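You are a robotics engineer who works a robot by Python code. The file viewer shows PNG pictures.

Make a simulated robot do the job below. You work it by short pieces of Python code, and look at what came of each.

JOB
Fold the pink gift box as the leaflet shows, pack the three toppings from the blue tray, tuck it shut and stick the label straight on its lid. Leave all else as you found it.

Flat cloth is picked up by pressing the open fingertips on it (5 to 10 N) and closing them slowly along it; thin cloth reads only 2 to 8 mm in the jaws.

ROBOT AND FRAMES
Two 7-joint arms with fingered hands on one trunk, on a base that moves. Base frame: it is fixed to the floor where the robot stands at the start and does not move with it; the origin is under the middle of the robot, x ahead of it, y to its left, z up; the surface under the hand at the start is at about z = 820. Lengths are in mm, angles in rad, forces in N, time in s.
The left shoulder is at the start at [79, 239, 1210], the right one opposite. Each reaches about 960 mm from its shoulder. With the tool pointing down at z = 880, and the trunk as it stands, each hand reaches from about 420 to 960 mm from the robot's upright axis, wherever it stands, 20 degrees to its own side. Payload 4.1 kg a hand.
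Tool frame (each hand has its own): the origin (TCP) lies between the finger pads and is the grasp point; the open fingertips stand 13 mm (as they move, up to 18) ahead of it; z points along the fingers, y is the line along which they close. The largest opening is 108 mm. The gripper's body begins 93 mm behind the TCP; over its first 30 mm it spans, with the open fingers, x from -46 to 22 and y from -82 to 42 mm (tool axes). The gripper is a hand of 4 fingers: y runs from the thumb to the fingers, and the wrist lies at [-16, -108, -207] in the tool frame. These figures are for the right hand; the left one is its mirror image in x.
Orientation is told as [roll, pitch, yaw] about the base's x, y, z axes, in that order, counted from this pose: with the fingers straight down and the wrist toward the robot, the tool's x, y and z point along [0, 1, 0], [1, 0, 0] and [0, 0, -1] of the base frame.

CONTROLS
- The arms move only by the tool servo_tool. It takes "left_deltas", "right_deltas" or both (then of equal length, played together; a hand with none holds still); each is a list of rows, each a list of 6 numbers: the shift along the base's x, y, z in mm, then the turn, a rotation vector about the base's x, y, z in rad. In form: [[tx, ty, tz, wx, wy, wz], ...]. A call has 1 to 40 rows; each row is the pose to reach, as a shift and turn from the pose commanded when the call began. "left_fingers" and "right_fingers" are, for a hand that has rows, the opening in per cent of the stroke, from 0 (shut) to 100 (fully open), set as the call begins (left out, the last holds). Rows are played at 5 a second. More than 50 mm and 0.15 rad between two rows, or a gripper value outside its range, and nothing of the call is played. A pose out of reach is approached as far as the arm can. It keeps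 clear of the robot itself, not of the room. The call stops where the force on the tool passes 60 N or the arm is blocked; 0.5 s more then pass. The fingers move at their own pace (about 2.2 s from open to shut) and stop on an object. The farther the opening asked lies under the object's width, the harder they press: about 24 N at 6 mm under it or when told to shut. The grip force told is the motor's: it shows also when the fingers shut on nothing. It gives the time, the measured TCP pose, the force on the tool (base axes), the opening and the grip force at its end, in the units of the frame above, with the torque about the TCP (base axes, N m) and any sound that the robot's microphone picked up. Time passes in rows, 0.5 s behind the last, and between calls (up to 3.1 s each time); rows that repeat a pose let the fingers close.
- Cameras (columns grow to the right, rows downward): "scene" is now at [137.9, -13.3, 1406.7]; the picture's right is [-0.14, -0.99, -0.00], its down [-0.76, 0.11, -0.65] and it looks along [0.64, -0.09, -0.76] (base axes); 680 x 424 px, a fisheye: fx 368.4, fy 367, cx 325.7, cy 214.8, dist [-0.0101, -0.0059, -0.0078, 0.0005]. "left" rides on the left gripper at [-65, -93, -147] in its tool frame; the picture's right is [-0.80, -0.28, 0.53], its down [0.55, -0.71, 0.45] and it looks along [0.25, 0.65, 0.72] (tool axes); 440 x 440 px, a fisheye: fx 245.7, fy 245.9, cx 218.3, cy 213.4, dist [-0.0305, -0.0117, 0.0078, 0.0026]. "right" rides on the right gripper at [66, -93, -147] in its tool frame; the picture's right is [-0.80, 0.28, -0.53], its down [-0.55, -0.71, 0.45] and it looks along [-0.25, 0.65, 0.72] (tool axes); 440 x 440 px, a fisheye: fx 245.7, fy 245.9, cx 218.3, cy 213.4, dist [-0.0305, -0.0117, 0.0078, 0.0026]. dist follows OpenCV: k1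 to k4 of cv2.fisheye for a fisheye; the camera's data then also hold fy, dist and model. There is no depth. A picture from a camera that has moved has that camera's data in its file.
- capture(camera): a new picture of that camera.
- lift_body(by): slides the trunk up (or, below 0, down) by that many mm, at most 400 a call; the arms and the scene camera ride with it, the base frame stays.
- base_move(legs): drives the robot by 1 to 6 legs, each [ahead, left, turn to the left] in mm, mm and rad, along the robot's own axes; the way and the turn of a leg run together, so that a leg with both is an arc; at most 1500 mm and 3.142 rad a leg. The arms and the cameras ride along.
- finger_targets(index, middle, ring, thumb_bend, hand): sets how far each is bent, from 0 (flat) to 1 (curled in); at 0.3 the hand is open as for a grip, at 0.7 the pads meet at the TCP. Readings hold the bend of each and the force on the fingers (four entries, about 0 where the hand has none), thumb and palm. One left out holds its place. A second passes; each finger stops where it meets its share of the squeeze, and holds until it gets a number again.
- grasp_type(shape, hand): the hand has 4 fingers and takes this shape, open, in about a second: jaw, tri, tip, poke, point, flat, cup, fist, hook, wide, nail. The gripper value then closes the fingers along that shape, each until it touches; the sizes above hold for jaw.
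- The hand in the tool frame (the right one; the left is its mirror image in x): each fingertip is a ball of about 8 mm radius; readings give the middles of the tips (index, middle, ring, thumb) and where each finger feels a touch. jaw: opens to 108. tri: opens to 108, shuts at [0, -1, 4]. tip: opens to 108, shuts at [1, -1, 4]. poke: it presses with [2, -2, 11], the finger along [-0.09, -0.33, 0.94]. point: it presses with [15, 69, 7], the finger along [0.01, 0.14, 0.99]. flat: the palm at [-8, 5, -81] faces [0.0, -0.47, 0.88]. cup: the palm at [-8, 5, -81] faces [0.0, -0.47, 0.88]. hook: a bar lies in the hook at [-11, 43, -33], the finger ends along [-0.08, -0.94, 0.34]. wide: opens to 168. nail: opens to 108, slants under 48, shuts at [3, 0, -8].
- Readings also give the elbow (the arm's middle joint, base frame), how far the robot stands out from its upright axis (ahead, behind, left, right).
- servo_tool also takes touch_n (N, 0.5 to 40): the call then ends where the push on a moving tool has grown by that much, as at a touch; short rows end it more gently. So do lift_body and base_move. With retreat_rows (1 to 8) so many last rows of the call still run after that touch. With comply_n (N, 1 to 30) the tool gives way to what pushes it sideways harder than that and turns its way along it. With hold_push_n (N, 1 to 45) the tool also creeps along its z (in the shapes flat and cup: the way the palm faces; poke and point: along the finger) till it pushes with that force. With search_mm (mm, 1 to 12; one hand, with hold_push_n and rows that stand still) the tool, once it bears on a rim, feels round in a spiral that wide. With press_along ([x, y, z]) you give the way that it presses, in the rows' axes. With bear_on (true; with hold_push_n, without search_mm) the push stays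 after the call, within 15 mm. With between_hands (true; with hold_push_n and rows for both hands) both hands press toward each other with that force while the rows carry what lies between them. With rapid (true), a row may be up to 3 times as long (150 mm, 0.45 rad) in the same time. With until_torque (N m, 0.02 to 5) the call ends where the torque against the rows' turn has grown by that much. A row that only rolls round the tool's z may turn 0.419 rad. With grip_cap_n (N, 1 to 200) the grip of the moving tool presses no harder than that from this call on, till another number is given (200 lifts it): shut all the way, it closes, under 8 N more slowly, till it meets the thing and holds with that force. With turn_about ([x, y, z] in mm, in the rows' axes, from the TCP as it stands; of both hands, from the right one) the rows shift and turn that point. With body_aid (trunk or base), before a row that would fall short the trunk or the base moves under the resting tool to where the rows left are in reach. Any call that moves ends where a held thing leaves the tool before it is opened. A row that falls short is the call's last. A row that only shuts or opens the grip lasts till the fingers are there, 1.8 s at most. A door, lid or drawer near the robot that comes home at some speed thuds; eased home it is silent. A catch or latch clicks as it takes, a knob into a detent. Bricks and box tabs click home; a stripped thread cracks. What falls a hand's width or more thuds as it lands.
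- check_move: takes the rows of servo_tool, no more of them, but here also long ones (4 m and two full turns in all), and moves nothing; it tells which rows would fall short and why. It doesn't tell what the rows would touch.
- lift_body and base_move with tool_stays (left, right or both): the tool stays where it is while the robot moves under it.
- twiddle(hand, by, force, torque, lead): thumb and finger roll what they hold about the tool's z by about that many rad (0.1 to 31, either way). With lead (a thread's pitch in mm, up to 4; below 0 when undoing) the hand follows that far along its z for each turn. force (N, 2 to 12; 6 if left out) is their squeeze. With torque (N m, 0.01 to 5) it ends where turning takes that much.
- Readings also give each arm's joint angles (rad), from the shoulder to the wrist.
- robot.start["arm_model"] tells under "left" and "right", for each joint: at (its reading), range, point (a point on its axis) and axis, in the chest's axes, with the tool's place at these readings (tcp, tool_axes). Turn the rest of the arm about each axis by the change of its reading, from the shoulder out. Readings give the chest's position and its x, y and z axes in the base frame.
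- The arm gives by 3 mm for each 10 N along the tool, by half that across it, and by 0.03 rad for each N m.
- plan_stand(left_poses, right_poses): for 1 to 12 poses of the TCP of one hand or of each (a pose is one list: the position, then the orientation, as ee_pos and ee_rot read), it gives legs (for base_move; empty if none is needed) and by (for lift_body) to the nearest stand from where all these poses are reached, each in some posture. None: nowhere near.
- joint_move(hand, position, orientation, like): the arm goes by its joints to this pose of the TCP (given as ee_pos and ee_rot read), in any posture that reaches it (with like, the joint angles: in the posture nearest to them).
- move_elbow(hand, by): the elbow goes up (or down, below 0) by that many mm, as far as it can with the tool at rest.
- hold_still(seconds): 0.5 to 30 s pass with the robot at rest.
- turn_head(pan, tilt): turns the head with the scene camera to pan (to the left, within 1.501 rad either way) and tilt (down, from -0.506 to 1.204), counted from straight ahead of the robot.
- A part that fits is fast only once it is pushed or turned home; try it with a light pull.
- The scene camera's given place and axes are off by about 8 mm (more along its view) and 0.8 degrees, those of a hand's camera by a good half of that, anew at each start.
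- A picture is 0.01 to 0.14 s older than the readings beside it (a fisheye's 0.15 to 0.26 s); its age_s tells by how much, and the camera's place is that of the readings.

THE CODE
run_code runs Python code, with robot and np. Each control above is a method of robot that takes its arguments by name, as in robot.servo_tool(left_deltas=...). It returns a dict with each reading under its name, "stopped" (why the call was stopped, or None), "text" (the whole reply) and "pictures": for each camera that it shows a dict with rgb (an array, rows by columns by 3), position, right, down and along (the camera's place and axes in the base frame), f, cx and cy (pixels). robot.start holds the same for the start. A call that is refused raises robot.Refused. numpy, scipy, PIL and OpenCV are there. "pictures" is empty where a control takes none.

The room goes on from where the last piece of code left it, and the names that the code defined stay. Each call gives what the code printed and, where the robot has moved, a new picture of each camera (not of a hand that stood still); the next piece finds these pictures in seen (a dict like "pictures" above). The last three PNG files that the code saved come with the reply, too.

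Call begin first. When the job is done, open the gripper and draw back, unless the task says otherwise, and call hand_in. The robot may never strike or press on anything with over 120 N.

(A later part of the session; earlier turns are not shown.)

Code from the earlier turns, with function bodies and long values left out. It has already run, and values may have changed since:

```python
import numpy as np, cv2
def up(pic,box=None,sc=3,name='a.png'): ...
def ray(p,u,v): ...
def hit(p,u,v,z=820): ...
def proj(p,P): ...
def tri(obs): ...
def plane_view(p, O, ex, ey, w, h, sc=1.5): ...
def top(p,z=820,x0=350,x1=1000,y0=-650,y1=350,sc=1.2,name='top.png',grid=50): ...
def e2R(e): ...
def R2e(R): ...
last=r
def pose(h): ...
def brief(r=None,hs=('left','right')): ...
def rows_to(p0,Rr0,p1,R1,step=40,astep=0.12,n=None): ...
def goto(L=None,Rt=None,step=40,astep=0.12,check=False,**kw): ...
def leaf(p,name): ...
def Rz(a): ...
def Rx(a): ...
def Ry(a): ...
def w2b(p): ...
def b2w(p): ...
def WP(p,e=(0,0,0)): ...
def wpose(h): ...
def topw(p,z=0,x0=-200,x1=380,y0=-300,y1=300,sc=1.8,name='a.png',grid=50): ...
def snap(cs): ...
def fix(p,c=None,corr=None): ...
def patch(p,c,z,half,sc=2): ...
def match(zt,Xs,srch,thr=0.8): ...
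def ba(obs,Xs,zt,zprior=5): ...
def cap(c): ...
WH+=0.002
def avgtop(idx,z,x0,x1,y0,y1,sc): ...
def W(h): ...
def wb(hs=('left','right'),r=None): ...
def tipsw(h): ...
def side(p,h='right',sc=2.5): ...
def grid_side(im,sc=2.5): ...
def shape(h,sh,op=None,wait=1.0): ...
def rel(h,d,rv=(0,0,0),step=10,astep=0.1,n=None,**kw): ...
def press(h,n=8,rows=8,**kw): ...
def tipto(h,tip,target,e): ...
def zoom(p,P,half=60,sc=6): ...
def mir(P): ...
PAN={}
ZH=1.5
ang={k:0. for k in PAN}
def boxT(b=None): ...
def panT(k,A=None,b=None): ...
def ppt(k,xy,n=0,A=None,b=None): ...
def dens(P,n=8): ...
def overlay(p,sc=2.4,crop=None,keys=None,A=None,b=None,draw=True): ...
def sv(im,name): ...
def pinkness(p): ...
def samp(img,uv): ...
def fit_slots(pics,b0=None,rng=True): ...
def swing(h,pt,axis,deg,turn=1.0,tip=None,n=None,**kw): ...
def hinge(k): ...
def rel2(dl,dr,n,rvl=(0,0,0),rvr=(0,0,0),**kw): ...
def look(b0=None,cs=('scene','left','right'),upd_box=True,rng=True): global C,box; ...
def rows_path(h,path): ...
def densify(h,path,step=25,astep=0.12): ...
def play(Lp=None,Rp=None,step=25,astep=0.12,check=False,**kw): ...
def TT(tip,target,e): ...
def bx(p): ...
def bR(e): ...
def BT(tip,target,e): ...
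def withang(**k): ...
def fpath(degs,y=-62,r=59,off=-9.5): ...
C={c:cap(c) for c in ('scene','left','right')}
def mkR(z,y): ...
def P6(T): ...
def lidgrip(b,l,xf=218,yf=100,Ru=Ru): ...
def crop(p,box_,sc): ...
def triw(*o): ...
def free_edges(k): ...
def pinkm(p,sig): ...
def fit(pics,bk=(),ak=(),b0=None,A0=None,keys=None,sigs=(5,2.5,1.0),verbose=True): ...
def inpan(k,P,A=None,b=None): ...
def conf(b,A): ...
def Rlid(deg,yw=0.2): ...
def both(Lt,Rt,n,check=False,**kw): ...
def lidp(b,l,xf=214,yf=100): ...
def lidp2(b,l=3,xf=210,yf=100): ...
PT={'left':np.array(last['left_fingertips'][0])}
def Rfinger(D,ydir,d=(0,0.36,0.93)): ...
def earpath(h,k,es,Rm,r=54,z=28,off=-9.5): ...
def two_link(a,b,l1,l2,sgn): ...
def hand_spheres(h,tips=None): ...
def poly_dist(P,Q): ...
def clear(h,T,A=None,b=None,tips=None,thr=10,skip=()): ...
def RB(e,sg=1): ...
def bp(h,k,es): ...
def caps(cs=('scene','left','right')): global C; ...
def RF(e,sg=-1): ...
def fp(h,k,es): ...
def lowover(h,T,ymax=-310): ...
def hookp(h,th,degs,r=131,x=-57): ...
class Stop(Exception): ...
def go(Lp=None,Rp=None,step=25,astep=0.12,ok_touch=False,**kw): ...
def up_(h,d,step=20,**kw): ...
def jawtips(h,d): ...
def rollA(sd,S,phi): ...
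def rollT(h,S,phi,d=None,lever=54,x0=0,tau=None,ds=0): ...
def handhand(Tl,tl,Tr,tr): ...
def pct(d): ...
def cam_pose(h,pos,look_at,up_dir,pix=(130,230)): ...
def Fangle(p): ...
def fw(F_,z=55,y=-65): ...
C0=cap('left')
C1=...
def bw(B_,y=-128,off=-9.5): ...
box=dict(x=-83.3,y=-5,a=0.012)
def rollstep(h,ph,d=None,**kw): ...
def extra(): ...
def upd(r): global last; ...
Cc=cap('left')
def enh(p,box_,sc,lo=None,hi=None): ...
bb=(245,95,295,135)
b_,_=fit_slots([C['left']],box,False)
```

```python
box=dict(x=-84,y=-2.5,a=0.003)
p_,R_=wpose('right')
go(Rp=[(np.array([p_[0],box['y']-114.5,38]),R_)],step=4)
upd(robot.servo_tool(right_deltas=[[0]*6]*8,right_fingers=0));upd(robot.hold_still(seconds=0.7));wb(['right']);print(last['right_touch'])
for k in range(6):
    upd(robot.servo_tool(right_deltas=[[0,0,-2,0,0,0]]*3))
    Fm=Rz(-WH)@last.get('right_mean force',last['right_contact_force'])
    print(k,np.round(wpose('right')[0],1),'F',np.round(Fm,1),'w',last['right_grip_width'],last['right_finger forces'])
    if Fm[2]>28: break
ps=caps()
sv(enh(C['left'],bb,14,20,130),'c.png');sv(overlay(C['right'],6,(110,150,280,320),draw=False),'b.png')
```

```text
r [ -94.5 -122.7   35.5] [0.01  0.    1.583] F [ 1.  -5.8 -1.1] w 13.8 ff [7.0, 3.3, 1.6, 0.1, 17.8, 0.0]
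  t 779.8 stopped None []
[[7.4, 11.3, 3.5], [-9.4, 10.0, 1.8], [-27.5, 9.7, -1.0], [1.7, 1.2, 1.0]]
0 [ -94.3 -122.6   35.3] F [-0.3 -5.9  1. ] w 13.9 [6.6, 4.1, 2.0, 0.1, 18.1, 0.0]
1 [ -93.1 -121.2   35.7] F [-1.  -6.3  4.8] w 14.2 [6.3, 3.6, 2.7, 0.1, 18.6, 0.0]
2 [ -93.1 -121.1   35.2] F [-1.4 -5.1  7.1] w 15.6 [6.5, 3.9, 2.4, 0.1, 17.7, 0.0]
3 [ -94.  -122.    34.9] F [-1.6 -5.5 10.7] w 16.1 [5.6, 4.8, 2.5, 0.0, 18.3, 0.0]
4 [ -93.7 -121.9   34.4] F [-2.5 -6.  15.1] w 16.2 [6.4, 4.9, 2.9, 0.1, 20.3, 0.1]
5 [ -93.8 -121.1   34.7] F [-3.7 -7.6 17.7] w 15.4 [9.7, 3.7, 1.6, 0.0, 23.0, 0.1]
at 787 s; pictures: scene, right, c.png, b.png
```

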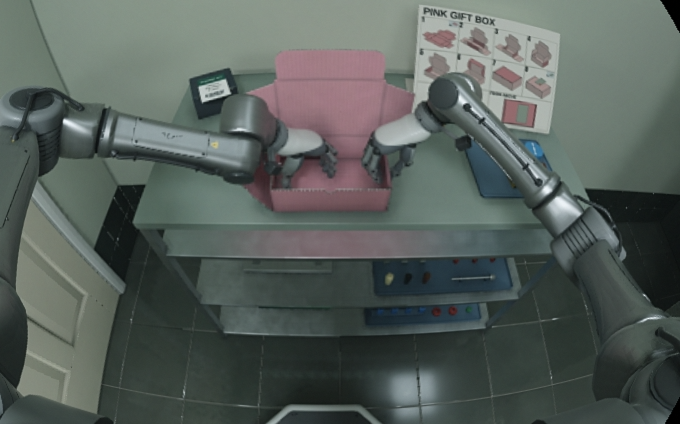

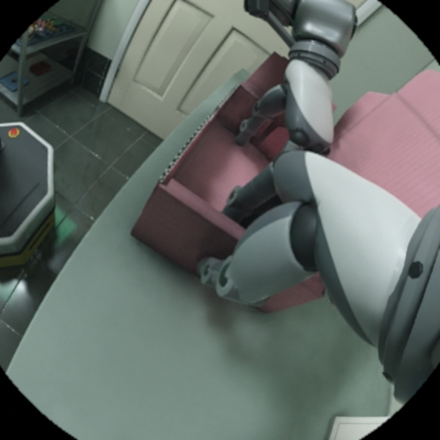

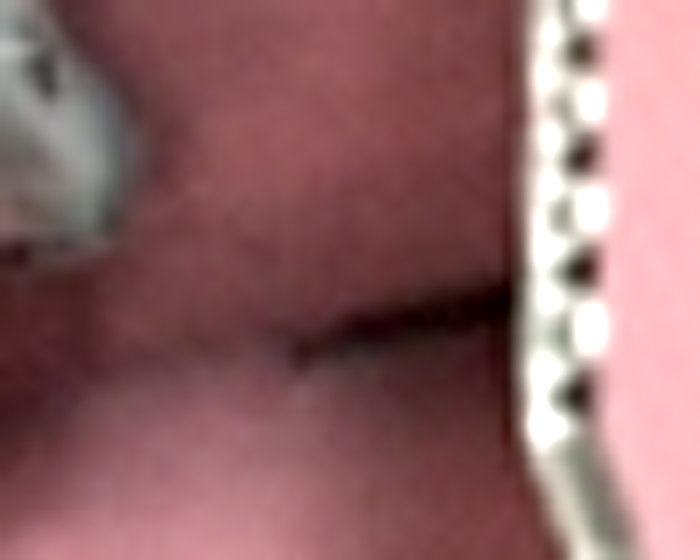

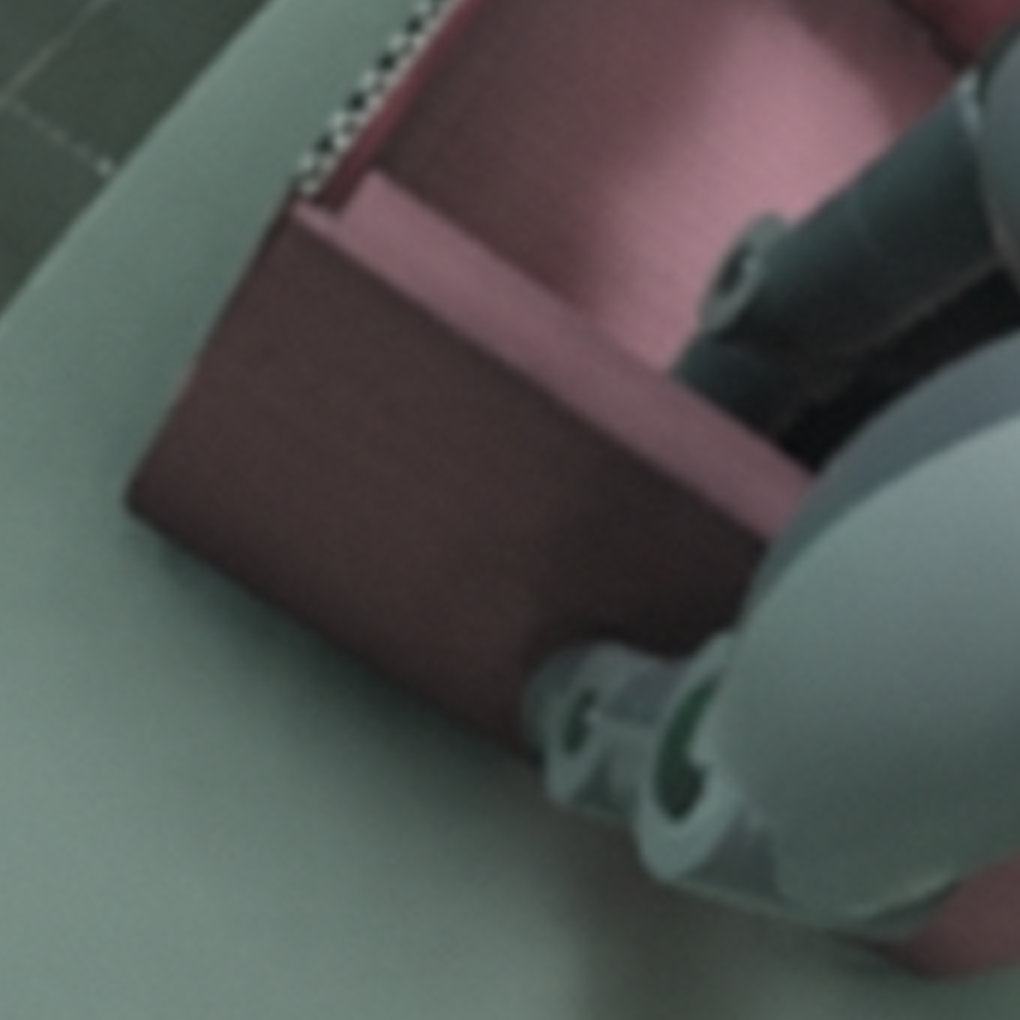

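```python
import inspect
print(PT, ZH, ang, box)
for k,v in PAN.items(): print(k,v)
caps()
sv(cv2.resize(C['scene']['rgb'],None,fx=2,fy=2,interpolation=cv2.INTER_CUBIC),'a.png')
sv(cv2.resize(C['left']['rgb'],None,fx=2.2,fy=2.2,interpolation=cv2.INTER_CUBIC),'b.png')
sv(cv2.resize(C['right']['rgb'],None,fx=2.2,fy=2.2,interpolation=cv2.INTER_CUBIC),'c.png')
```

```text
{'left': array([-15.2,  67.4,   0.2]), 'right': array([15.1, 66.8, -0.6])} 1.5 {'base': 0.0, 'F': 89.5, 'B': 89.5, 'lid': 0, 'T': 0.0, 'eFL': 85, 'eBL': 86, 'wL': 0.0, 'SL': 57.5, 'PL': 1, 'IL': 1, 'eFR': 92, 'eBR': 92, 'wR': 0.0, 'SR': 68, 'PR': 50, 'IR': 50} {'x': -84, 'y': -2.5, 'a': 0.003}
base (None, None, [(-74.5, -117), (74.5, -117), (74.5, 117), (-74.5, 117)])
F ('base', ((-74.5, 0), (0, 1)), [(-74.5, -113), (-74.5, 113), (-145.5, 113), (-145.5, 10), (-137, 5), (-137, -5), (-145.5, -10), (-145.5, -113)])
B ('base', ((74.5, 0), (0, -1)), [(74.5, -113), (74.5, 113), (145, 113), (145, -113)])
lid ('B', ((145, 0), (0, -1)), [(145, -104.5), (145, 104.5), (290, 104.5), (290, -104.5)])
T ('lid', ((290, 0), (0, -1)), [(290, -100), (290, 100), (338, 100), (350, 93), (355, 82), (355, -82), (350, -93), (338, -100)])
eFL ('F', ((0, 113), (1, 0)), [(-77.5, 113), (-77.5, 180), (-81, 183.5), (-128, 183.5), (-141, 160), (-144, 113)])
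eBL ('B', ((0, 113), (1, 0)), [(77.5, 113), (77.5, 180), (81, 183.5), (128, 183.5), (141, 160), (144, 113)])
wL ('lid', ((0, 104.5), (1, 0)), [(148, 104.5), (152, 120), (163, 136), (185, 153), (210, 166), (262, 166), (283, 104.5)])
SL ('base', ((0, 117), (1, 0)), [(-75.5, 117), (75.5, 117), (75.5, 188), (-75.5, 188)])
PL ('SL', ((0, 188), (1, 0)), [(-71.5, 188), (71.5, 188), (71.5, 195), (-71.5, 195)])
IL ('PL', ((0, 195), (1, 0)), [(-71.5, 195), (71.5, 195), (68.5, 264), (53, 264), (51, 267), (27, 267), (25, 264), (-25, 264), (-27, 267), (-51, 267), (-53, 264), (-68.5, 264)])
eFR ('F', ((0, -113), (-1, 0)), [(-77.5, -113), (-77.5, -180), (-81, -183.5), (-128, -183.5), (-141, -160), (-144, -113)])
eBR ('B', ((0, -113), (-1, 0)), [(77.5, -113), (77.5, -180), (81, -183.5), (128, -183.5), (141, -160), (144, -113)])
wR ('lid', ((0, -104.5), (-1, 0)), [(148, -104.5), (152, -120), (163, -136), (185, -153), (210, -166), (262, -166), (283, -104.5)])
SR ('base', ((0, -117), (-1, 0)), [(-75.5, -117), (75.5, -117), (75.5, -188), (-75.5, -188)])
PR ('SR', ((0, -188), (-1, 0)), [(-71.5, -188), (71.5, -188), (71.5, -195), (-71.5, -195)])
IR ('PR', ((0, -195), (-1, 0)), [(-71.5, -195), (71.5, -195), (68.5, -264), (53, -264), (51, -267), (27, -267), (25, -264), (-25, -264), (-27, -267), (-51, -267), (-53, -264), (-68.5, -264)])
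at 787 s; pictures: scene, a.png, b.png, c.png
```

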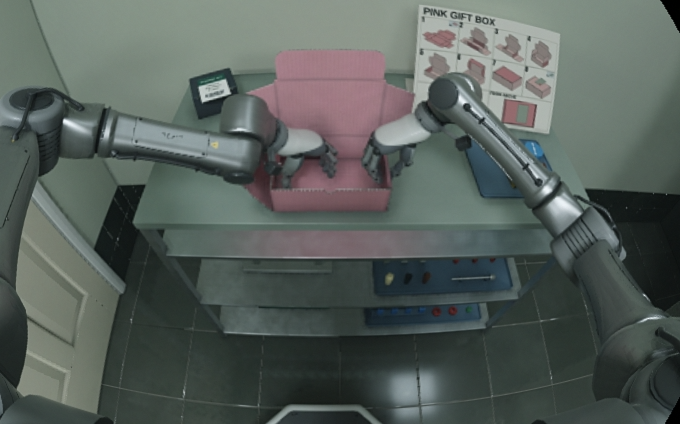

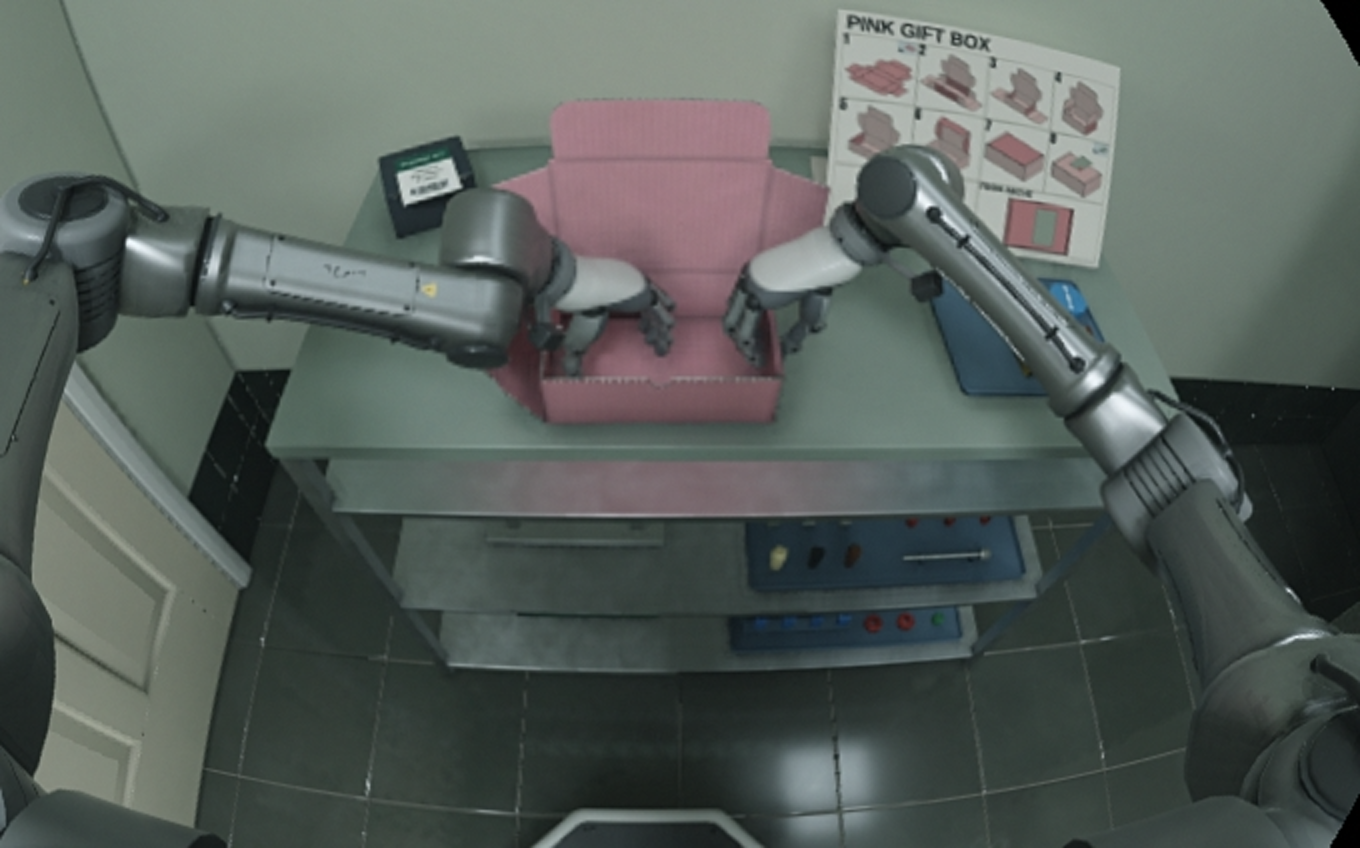

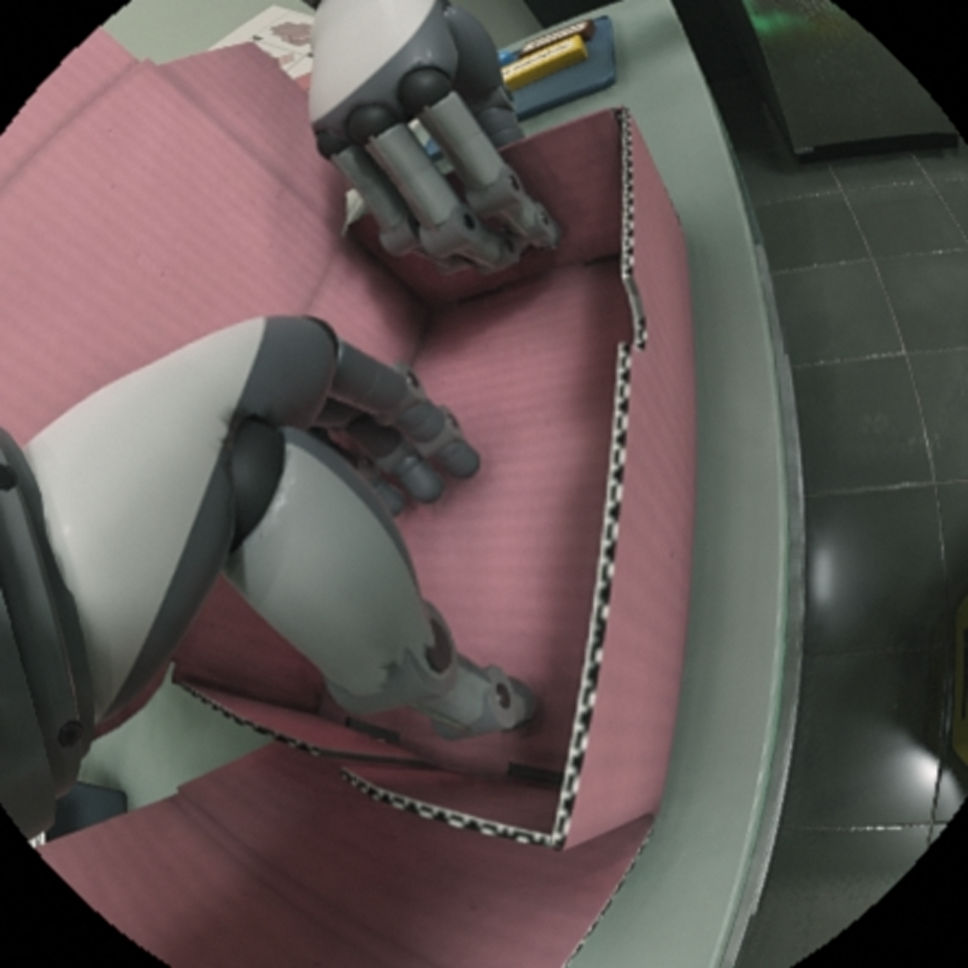

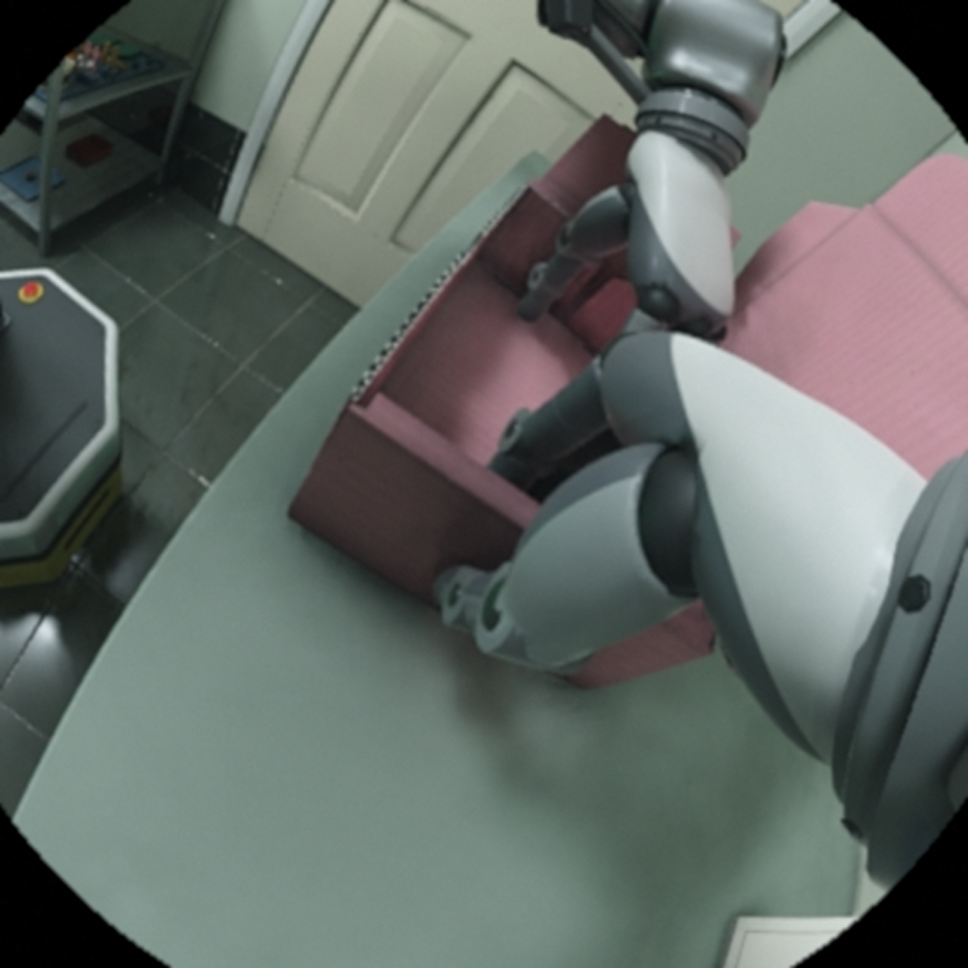

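```python
def avgcap(c,n=6):
    ps=[cap(c) for i in range(n)]; p=dict(ps[0]); p['rgb']=np.mean([q['rgb'].astype(float) for q in ps],0).round().astype(np.uint8); p['rgbf']=np.mean([q['rgb'].astype(float) for q in ps],0); return p
pl=avgcap('left');pr=avgcap('right')
def gz(p,b,sc,g=0.55,hi=None):
    im=p.get('rgbf',p['rgb'].astype(float))[b[1]:b[3],b[0]:b[2]].astype(np.float32)
    im=cv2.resize(im,None,fx=sc,fy=sc,interpolation=cv2.INTER_CUBIC)
    lo=np.percentile(im,0.2);hi=hi or np.percentile(im,99)
    return (np.clip((im-lo)/(hi-lo),0,1)**g*255).astype(np.uint8)
sv(gz(pl,(150,40,300,170),8),'a.png')
sv(gz(pr,(120,150,260,290),8),'b.png')
sv(gz(pl,(70,290,270,400),6),'c.png')
```

```text
at 787 s; pictures: a.png, b.png, c.png
```

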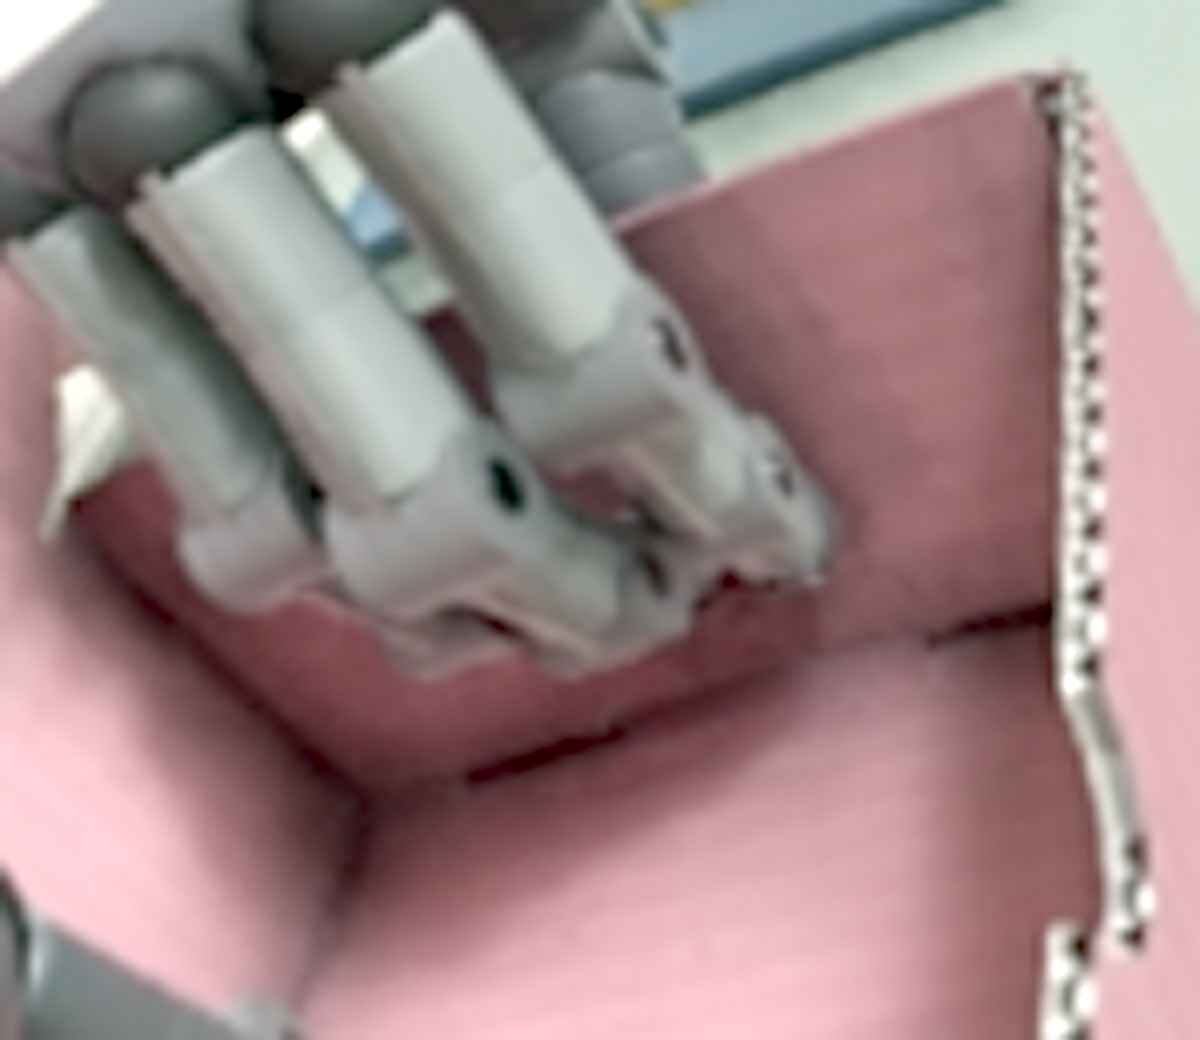

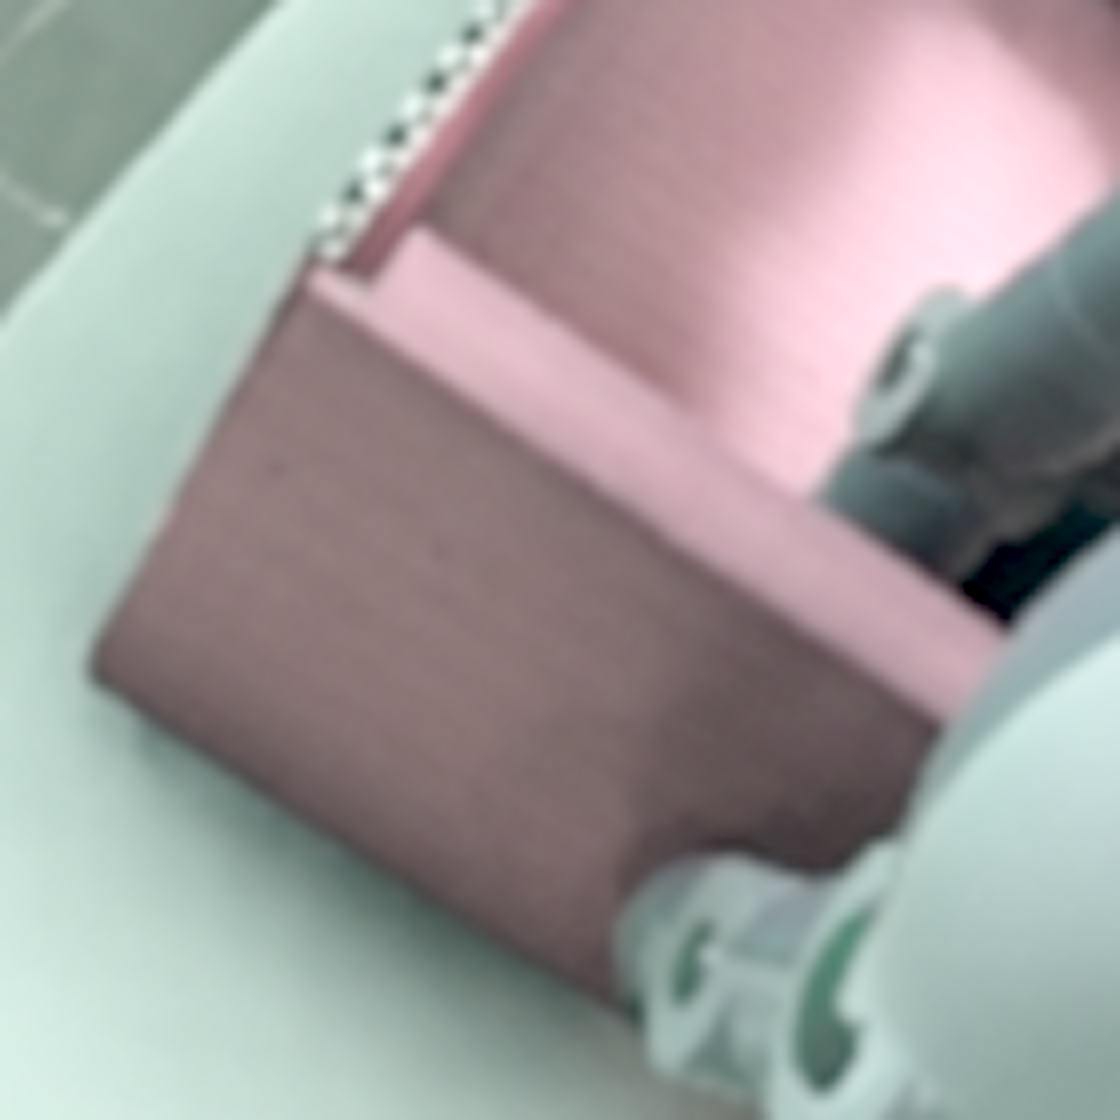

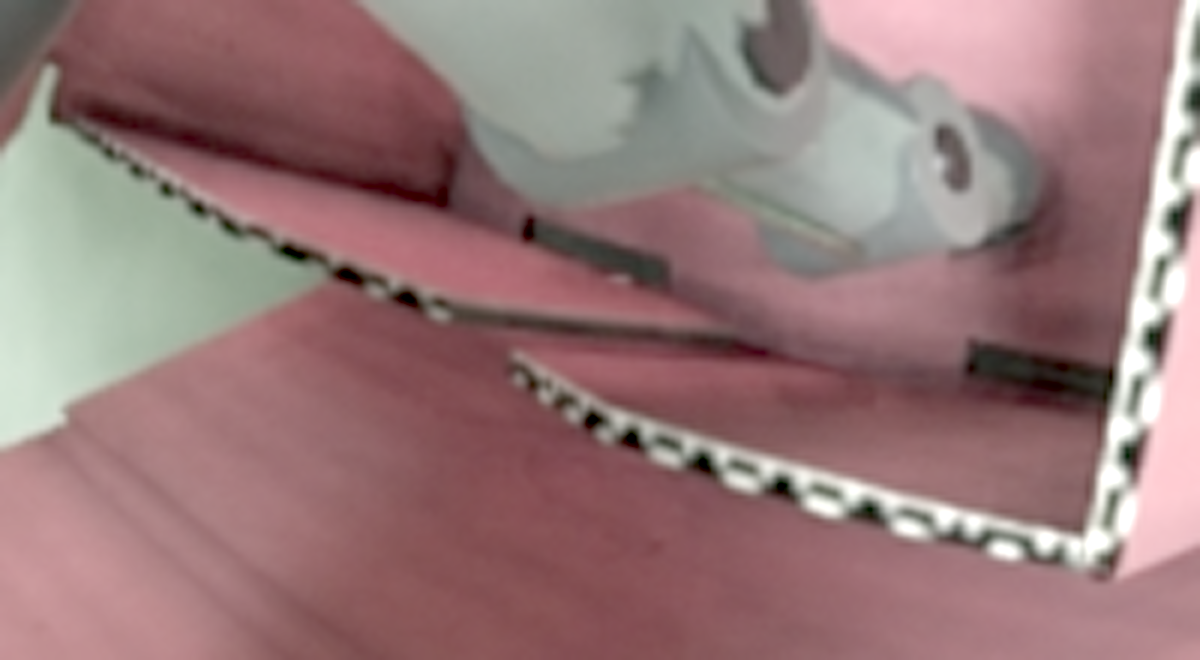

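```python
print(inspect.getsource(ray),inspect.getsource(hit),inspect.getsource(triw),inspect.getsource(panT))
def rayw(p,uv):
    d=ray(p,uv); d=d[1] if isinstance(d,tuple) else d
    return b2w(np.array(p['position'])),Rz(-WH)@d
def hitp(p,uv,ax,val):
    o,d=rayw(p,uv); return o+d*(val-o[ax])/d[ax]
z2=lambda b,sc,u,v:(b[0]+(u+0.5)/sc-0.5,b[1]+(v+0.5)/sc-0.5)
bR_=(120,150);bL_=(150,40)
bot=hitp(pr,z2(bR_,8,92,670),2,0);print('bottom corner',bot)
for nm,uv in dict(top=(305,272),spo=(362,295),spi=(418,228)).items():
    print(nm,[np.round(hitp(pr,z2(bR_,8,*uv),0,x),1) for x in (bot[0],bot[0]+4)])
for nm,uv in dict(s1=(468,780),s2=(622,738),s3=(930,645),s4=(1050,618)).items(): print(nm,np.round(hitp(pl,z2(bL_,8,*uv),2,2.6),1))
print(rayw(pl,z2(bL_,8,1020,78)),rayw(pr,z2(bR_,8,418,228)))
```

```text
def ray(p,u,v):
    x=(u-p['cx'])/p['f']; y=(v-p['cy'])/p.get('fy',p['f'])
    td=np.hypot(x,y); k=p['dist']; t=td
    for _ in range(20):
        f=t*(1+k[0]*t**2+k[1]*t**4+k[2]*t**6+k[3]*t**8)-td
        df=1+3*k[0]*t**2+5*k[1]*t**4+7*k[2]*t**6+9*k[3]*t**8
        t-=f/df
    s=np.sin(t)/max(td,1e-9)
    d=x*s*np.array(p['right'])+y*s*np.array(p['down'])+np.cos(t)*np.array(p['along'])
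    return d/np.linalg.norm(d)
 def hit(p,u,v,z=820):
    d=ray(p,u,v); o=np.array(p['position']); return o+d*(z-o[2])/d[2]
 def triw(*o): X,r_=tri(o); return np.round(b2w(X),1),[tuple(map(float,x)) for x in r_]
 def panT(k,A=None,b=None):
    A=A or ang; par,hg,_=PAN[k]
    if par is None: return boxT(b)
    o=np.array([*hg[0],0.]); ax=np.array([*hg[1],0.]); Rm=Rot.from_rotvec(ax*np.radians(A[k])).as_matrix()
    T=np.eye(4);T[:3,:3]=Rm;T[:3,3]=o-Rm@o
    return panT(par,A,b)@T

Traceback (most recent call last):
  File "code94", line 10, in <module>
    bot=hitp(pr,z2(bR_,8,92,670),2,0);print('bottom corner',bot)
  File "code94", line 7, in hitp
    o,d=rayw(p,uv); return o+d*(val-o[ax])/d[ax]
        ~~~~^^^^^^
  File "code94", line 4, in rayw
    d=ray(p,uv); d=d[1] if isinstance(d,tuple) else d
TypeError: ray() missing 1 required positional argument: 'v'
at 787 s; pictures: none, as the robot has not moved
```

```python
def rayw(p,uv):
    d=ray(p,*uv); return b2w(np.array(p['position'])),Rz(-WH)@d
bot=hitp(pr,z2(bR_,8,92,670),2,0);print('bottom corner',bot)
for nm,uv in dict(top=(305,272),spo=(362,295),spi=(418,228)).items():
    print(nm,[np.round(hitp(pr,z2(bR_,8,*uv),0,x),1) for x in (bot[0],bot[0]+4)],[np.round(hitp(pr,z2(bR_,8,*uv),2,z),1) for z in (73.5,)])
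for nm,uv in dict(s1=(468,780),s2=(622,738),s3=(930,645),s4=(1050,618)).items(): print(nm,np.round(hitp(pl,z2(bL_,8,*uv),2,2.6),1))
print(triw((pl,*z2(bL_,8,1020,78)),(pr,*z2(bR_,8,418,228))))
print(triw((pl,*z2(bL_,8,1070,66)),(pr,*z2(bR_,8,312,255))))
print(rayw(pr,z2(bR_,8,418,228)))
p,Rm=wpose('right'); print(p+np.array(last['right_touch'],float)@Rm.T)
```

```text
bottom corner [-156.33697903 -117.32229917    0.        ]
top [array([-156.3, -149.6,  111.1]), array([-152.3, -213.4,  186.8])] [array([-158.3, -117.8,   73.5])]
spo [array([-156.3,   53.9, -125.4]), array([-152.3, -214.7,  188.2])] [array([-153.8, -116.4,   73.5])]
spi [array([-156.3,  260.5, -319.9]), array([-152.3, -216. ,  189.5])] [array([-153.2, -107.5,   73.5])]
s1 [ -29.9 -111.4    2.6]
s2 [ -58.3 -109.8    2.6]
s3 [-107.3 -110.9    2.6]
s4 [-124.8 -110.1    2.6]
(array([-154. , -110.7,   76.7]), [(-0.8, 0.2), (-1.1, -0.5)])
(array([-158.9, -116.3,   73.8]), [(-0.3, 0.1), (-0.4, -0.2)])
(array([-152.36207513, -213.02134326,  186.28118323]), array([-0.00573475,  0.68315204, -0.73025366]))
[[-100.89565616 -110.89781217   32.39867993]
 [ -83.29020301 -110.97895677   32.62547211]
 [ -66.78615759 -110.39898804   35.56147639]
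 [ -95.72899305 -119.81118131   33.21565174]]
at 787 s; pictures: none, as the robot has not moved
```

```python
ang.update(SR=90,PR=70,IR=110)
rel('right',[0,-2,3],step=2);wb(('right',))
rel('right',[0,-1.5,2],step=2);wb(('right',))
up_('left',[0,0,12],step=4);wb()
```

```text
r [ -94.  -121.4   35.1] [ 0.006 -0.007  1.589] F [-1.7 -4.8 12.1] w 15.4 ff [9.5, 3.9, 3.5, 0.0, 21.2, 0.0]
  t 788.3 stopped None ["right joints allow a turn about the tool's z of: [2.793, -2.443]"]
r [ -93.5 -122.5   35.4] [ 0.006 -0.007  1.589] F [-1.1 -0.8  8.9] w 15.5 ff [10.3, 4.3, 3.6, 0.0, 19.6, 0.1]
  t 789.2 stopped None ["right joints allow a turn about the tool's z of: [2.793, -2.443]"]
l [-87.1  39.8  15.3] [ 0.002 -0.016 -0.988] F [ 0.7 -0.3  1.7] w 80.6 ff [0.0, 0.0, 0.0, 0.0, 1.9, 0.1]
r [ -93.3 -122.5   35.3] [ 0.007 -0.008  1.587] F [-2.6 -0.6  9.3] w 15.2 ff [10.7, 4.7, 3.8, 0.1, 20.3, 0.0]
  t 790.5 stopped None ["left joints allow a turn about the tool's z of: [0.175, -2.793]"]
Traceback (most recent call last):
  File "code96", line 5, in <module>
    up_('left',[0,0,12],step=4);wb()
    ~~~^^^^^^^^^^^^^^^^^^^^^^^^
  File "code69", line 31, in up_
    return go(**{('Lp' if h=='left' else 'Rp'):T},step=step,**kw)
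  File "code69", line 27, in go
    if e>8: wb(); raise Stop(f'{h} off by {e:.1f}')
                  ^^^^^^^^^^^^^^^^^^^^^^^^^^^^^^^^^
Stop: left off by 11.1
at 790 s; pictures: scene
```

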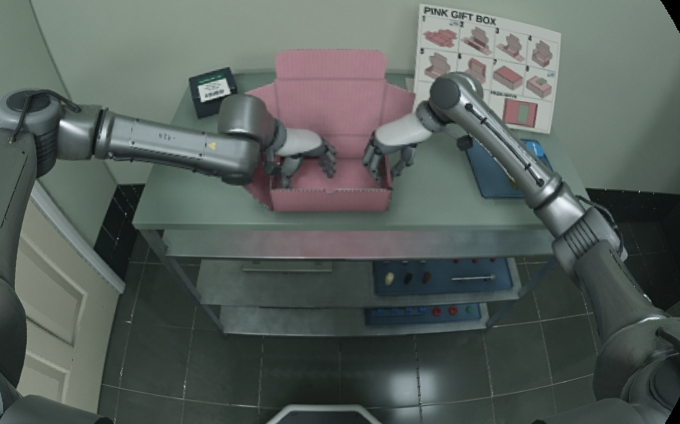

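```python
up_('left',[0,0,40],step=10);
up_('left',[-30,0,75],step=20);wb()
shape('left','poke',wait=1.5); print(last['left_fingertips'])
tipL=np.array(last['left_fingertips'][0],float)
for yaw in (0,-0.3,-0.6):
  for pit in (0.3,0.45,0.6):
    Rm=Rz(yaw)@mkR([np.sin(pit),0,-np.cos(pit)],[np.cos(pit),0,np.sin(pit)])
    T=TT(tipL,[-141,-110.7,85],Rm)
    print(yaw,pit,handhand(T,None,wpose('right'),None),clear('left',T,thr=12),play(Lp=[(T[0]+[0,0,40],Rm),T],check=True)[:150])
```

```text
l [-116.2   39.5  127.8] [ 0.001 -0.018 -0.986] F [ 0.   0.1 -0.2] w 82.0 ff [0.0, 0.1, 0.0, 0.0, 0.0, 0.0]
r [ -92.4 -124.    34.5] [ 0.007 -0.008  1.587] F [-0.9 -0.5 10.1] w 15.7 ff [10.5, 4.3, 4.0, 0.1, 19.9, 0.1]
  t 794.0 stopped None ["left joints allow a turn about the tool's z of: [0.175, -2.443]"]
[[-1.8, 0.8, 2.9], [9.8, -3.6, -50.7], [26.7, -7.9, -58.8], [-6.2, -3.1, -44.1]]
0 0.3 (2, 'mid', 'palm') {'idx_tip/eFR': 6, 'idx_tip/SR': 6, 'idx/PR': 8, 'idx_tip/PR': 1, 'idx/IR': 8, 'idx_tip/IR': 1} every row is in reach
0 0.45 (8, 'mid', 'palm') {'idx_tip/eFR': 6, 'idx_tip/SR': 6, 'idx/PR': 9, 'idx_tip/PR': 1, 'idx/IR': 9, 'idx_tip/IR': 1} every row is in reach
0 0.6 (15, 'idx', 'palm') {'idx_tip/eFR': 6, 'idx_tip/SR': 6, 'idx/PR': 9, 'idx_tip/PR': 1, 'idx/IR': 9, 'idx_tip/IR': 1} every row is in reach
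-0.3 0.3 (-2, 'ring', 'idx') {'idx_tip/eFR': 6, 'idx/SR': 12, 'idx_tip/SR': 6, 'idx/PR': 8, 'idx_tip/PR': 1, 'idx/IR': 8, 'idx_tip/IR': 1} every row is in reach
-0.3 0.45 (4, 'ring', 'idx') {'idx_tip/eFR': 6, 'idx_tip/SR': 6, 'idx/PR': 9, 'idx_tip/PR': 1, 'idx/IR': 9, 'idx_tip/IR': 1} every row is in reach
-0.3 0.6 (10, 'ring', 'idx') {'idx_tip/eFR': 6, 'idx_tip/SR': 6, 'idx/PR': 9, 'idx_tip/PR': 1, 'idx/IR': 9, 'idx_tip/IR': 1} every row is in reach
-0.6 0.3 (-7, 'ring', 'palm') {'idx_tip/eFR': 6, 'idx/SR': 12, 'idx_tip/SR': 6, 'idx/PR': 8, 'idx_tip/PR': 1, 'idx/IR': 8, 'idx_tip/IR': 1} every row is in reach
-0.6 0.45 (-1, 'ring', 'idx') {'idx_tip/eFR': 6, 'idx_tip/SR': 6, 'idx/PR': 9, 'idx_tip/PR': 1, 'idx/IR': 9, 'idx_tip/IR': 1} every row is in reach
-0.6 0.6 (3, 'ring', 'idx') {'idx_tip/eFR': 6, 'idx_tip/SR': 6, 'idx/PR': 9, 'idx_tip/PR': 1, 'idx/IR': 9, 'idx_tip/IR': 1} every row is in reach
at 797 s; pictures: scene, left
```

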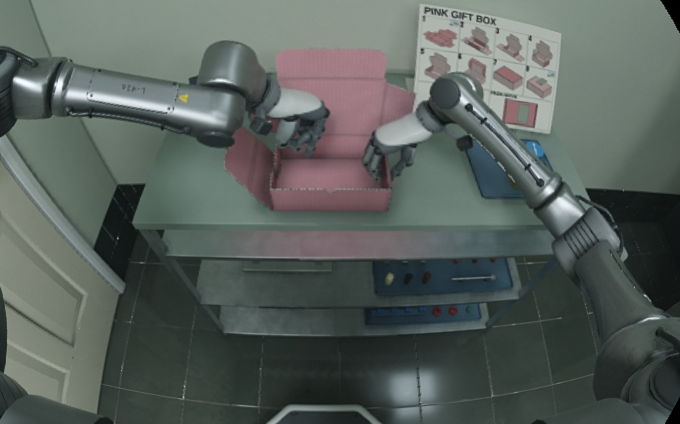

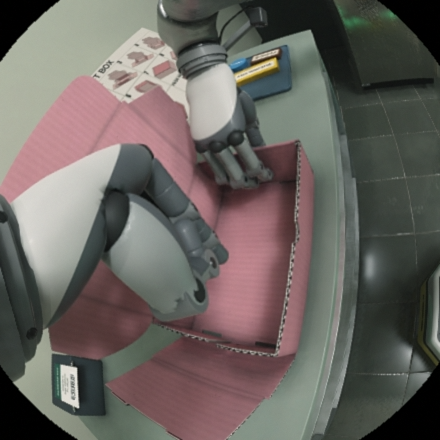

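```python
def touches(h):
    p,Rm=wpose(h); return [None if not isinstance(t,(list,tuple)) else np.round(p+Rm@np.array(t,float),1) for t in last[h+'_touch']]
print(touches('right'))
pit=0.62;RmP=mkR([np.sin(pit),0,-np.cos(pit)],[np.cos(pit),0,np.sin(pit)])
go(Lp=[TT(tipL,[-165,0,140],RmP),TT(tipL,[-165,-112,120],RmP)],step=25);
go(Lp=[TT(tipL,[-143,-112,95],RmP)],step=8,touch_n=5);wb();print(tipsw('left')[0],touches('right'))
pl=avgcap('left',3);pr=avgcap('right',3)
sv(gz(pr,(100,110,280,290),6,g=0.7),'b.png');sv(gz(pl,(110,110,330,330),5,g=0.7),'a.png')
```

```text
[array([-100.6, -113.1,   31.5]), array([ -82.7, -112.5,   32.5]), array([ -65.2, -112.4,   34.1]), array([ -94.3, -121.3,   34.3])]
l [-146.6 -109.    97.5] [ 0.005 -0.624 -0.005] F [ 0.  -0.4 -0.2] w 0.2 ff [0.1, 0.0, 0.1, 0.0, 0.0, 0.0]
r [ -92.6 -124.1   34.5] [ 0.007 -0.01   1.587] F [-0.7 -0.4 10.1] w 15.2 ff [10.4, 5.1, 3.2, 0.0, 18.2, 0.0]
  t 803.3 stopped None ["left joints allow a turn about the tool's z of: [2.967, -0.873]"]
[-144.26630486 -110.84524496   95.60666568] [array([ -99.2, -113.7,   32.7]), array([ -82.2, -112.7,   32.3]), array([ -65.9, -112.3,   34.2]), array([ -94.8, -122.1,   32.7])]
at 803 s; pictures: scene, left, b.png, a.png
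```

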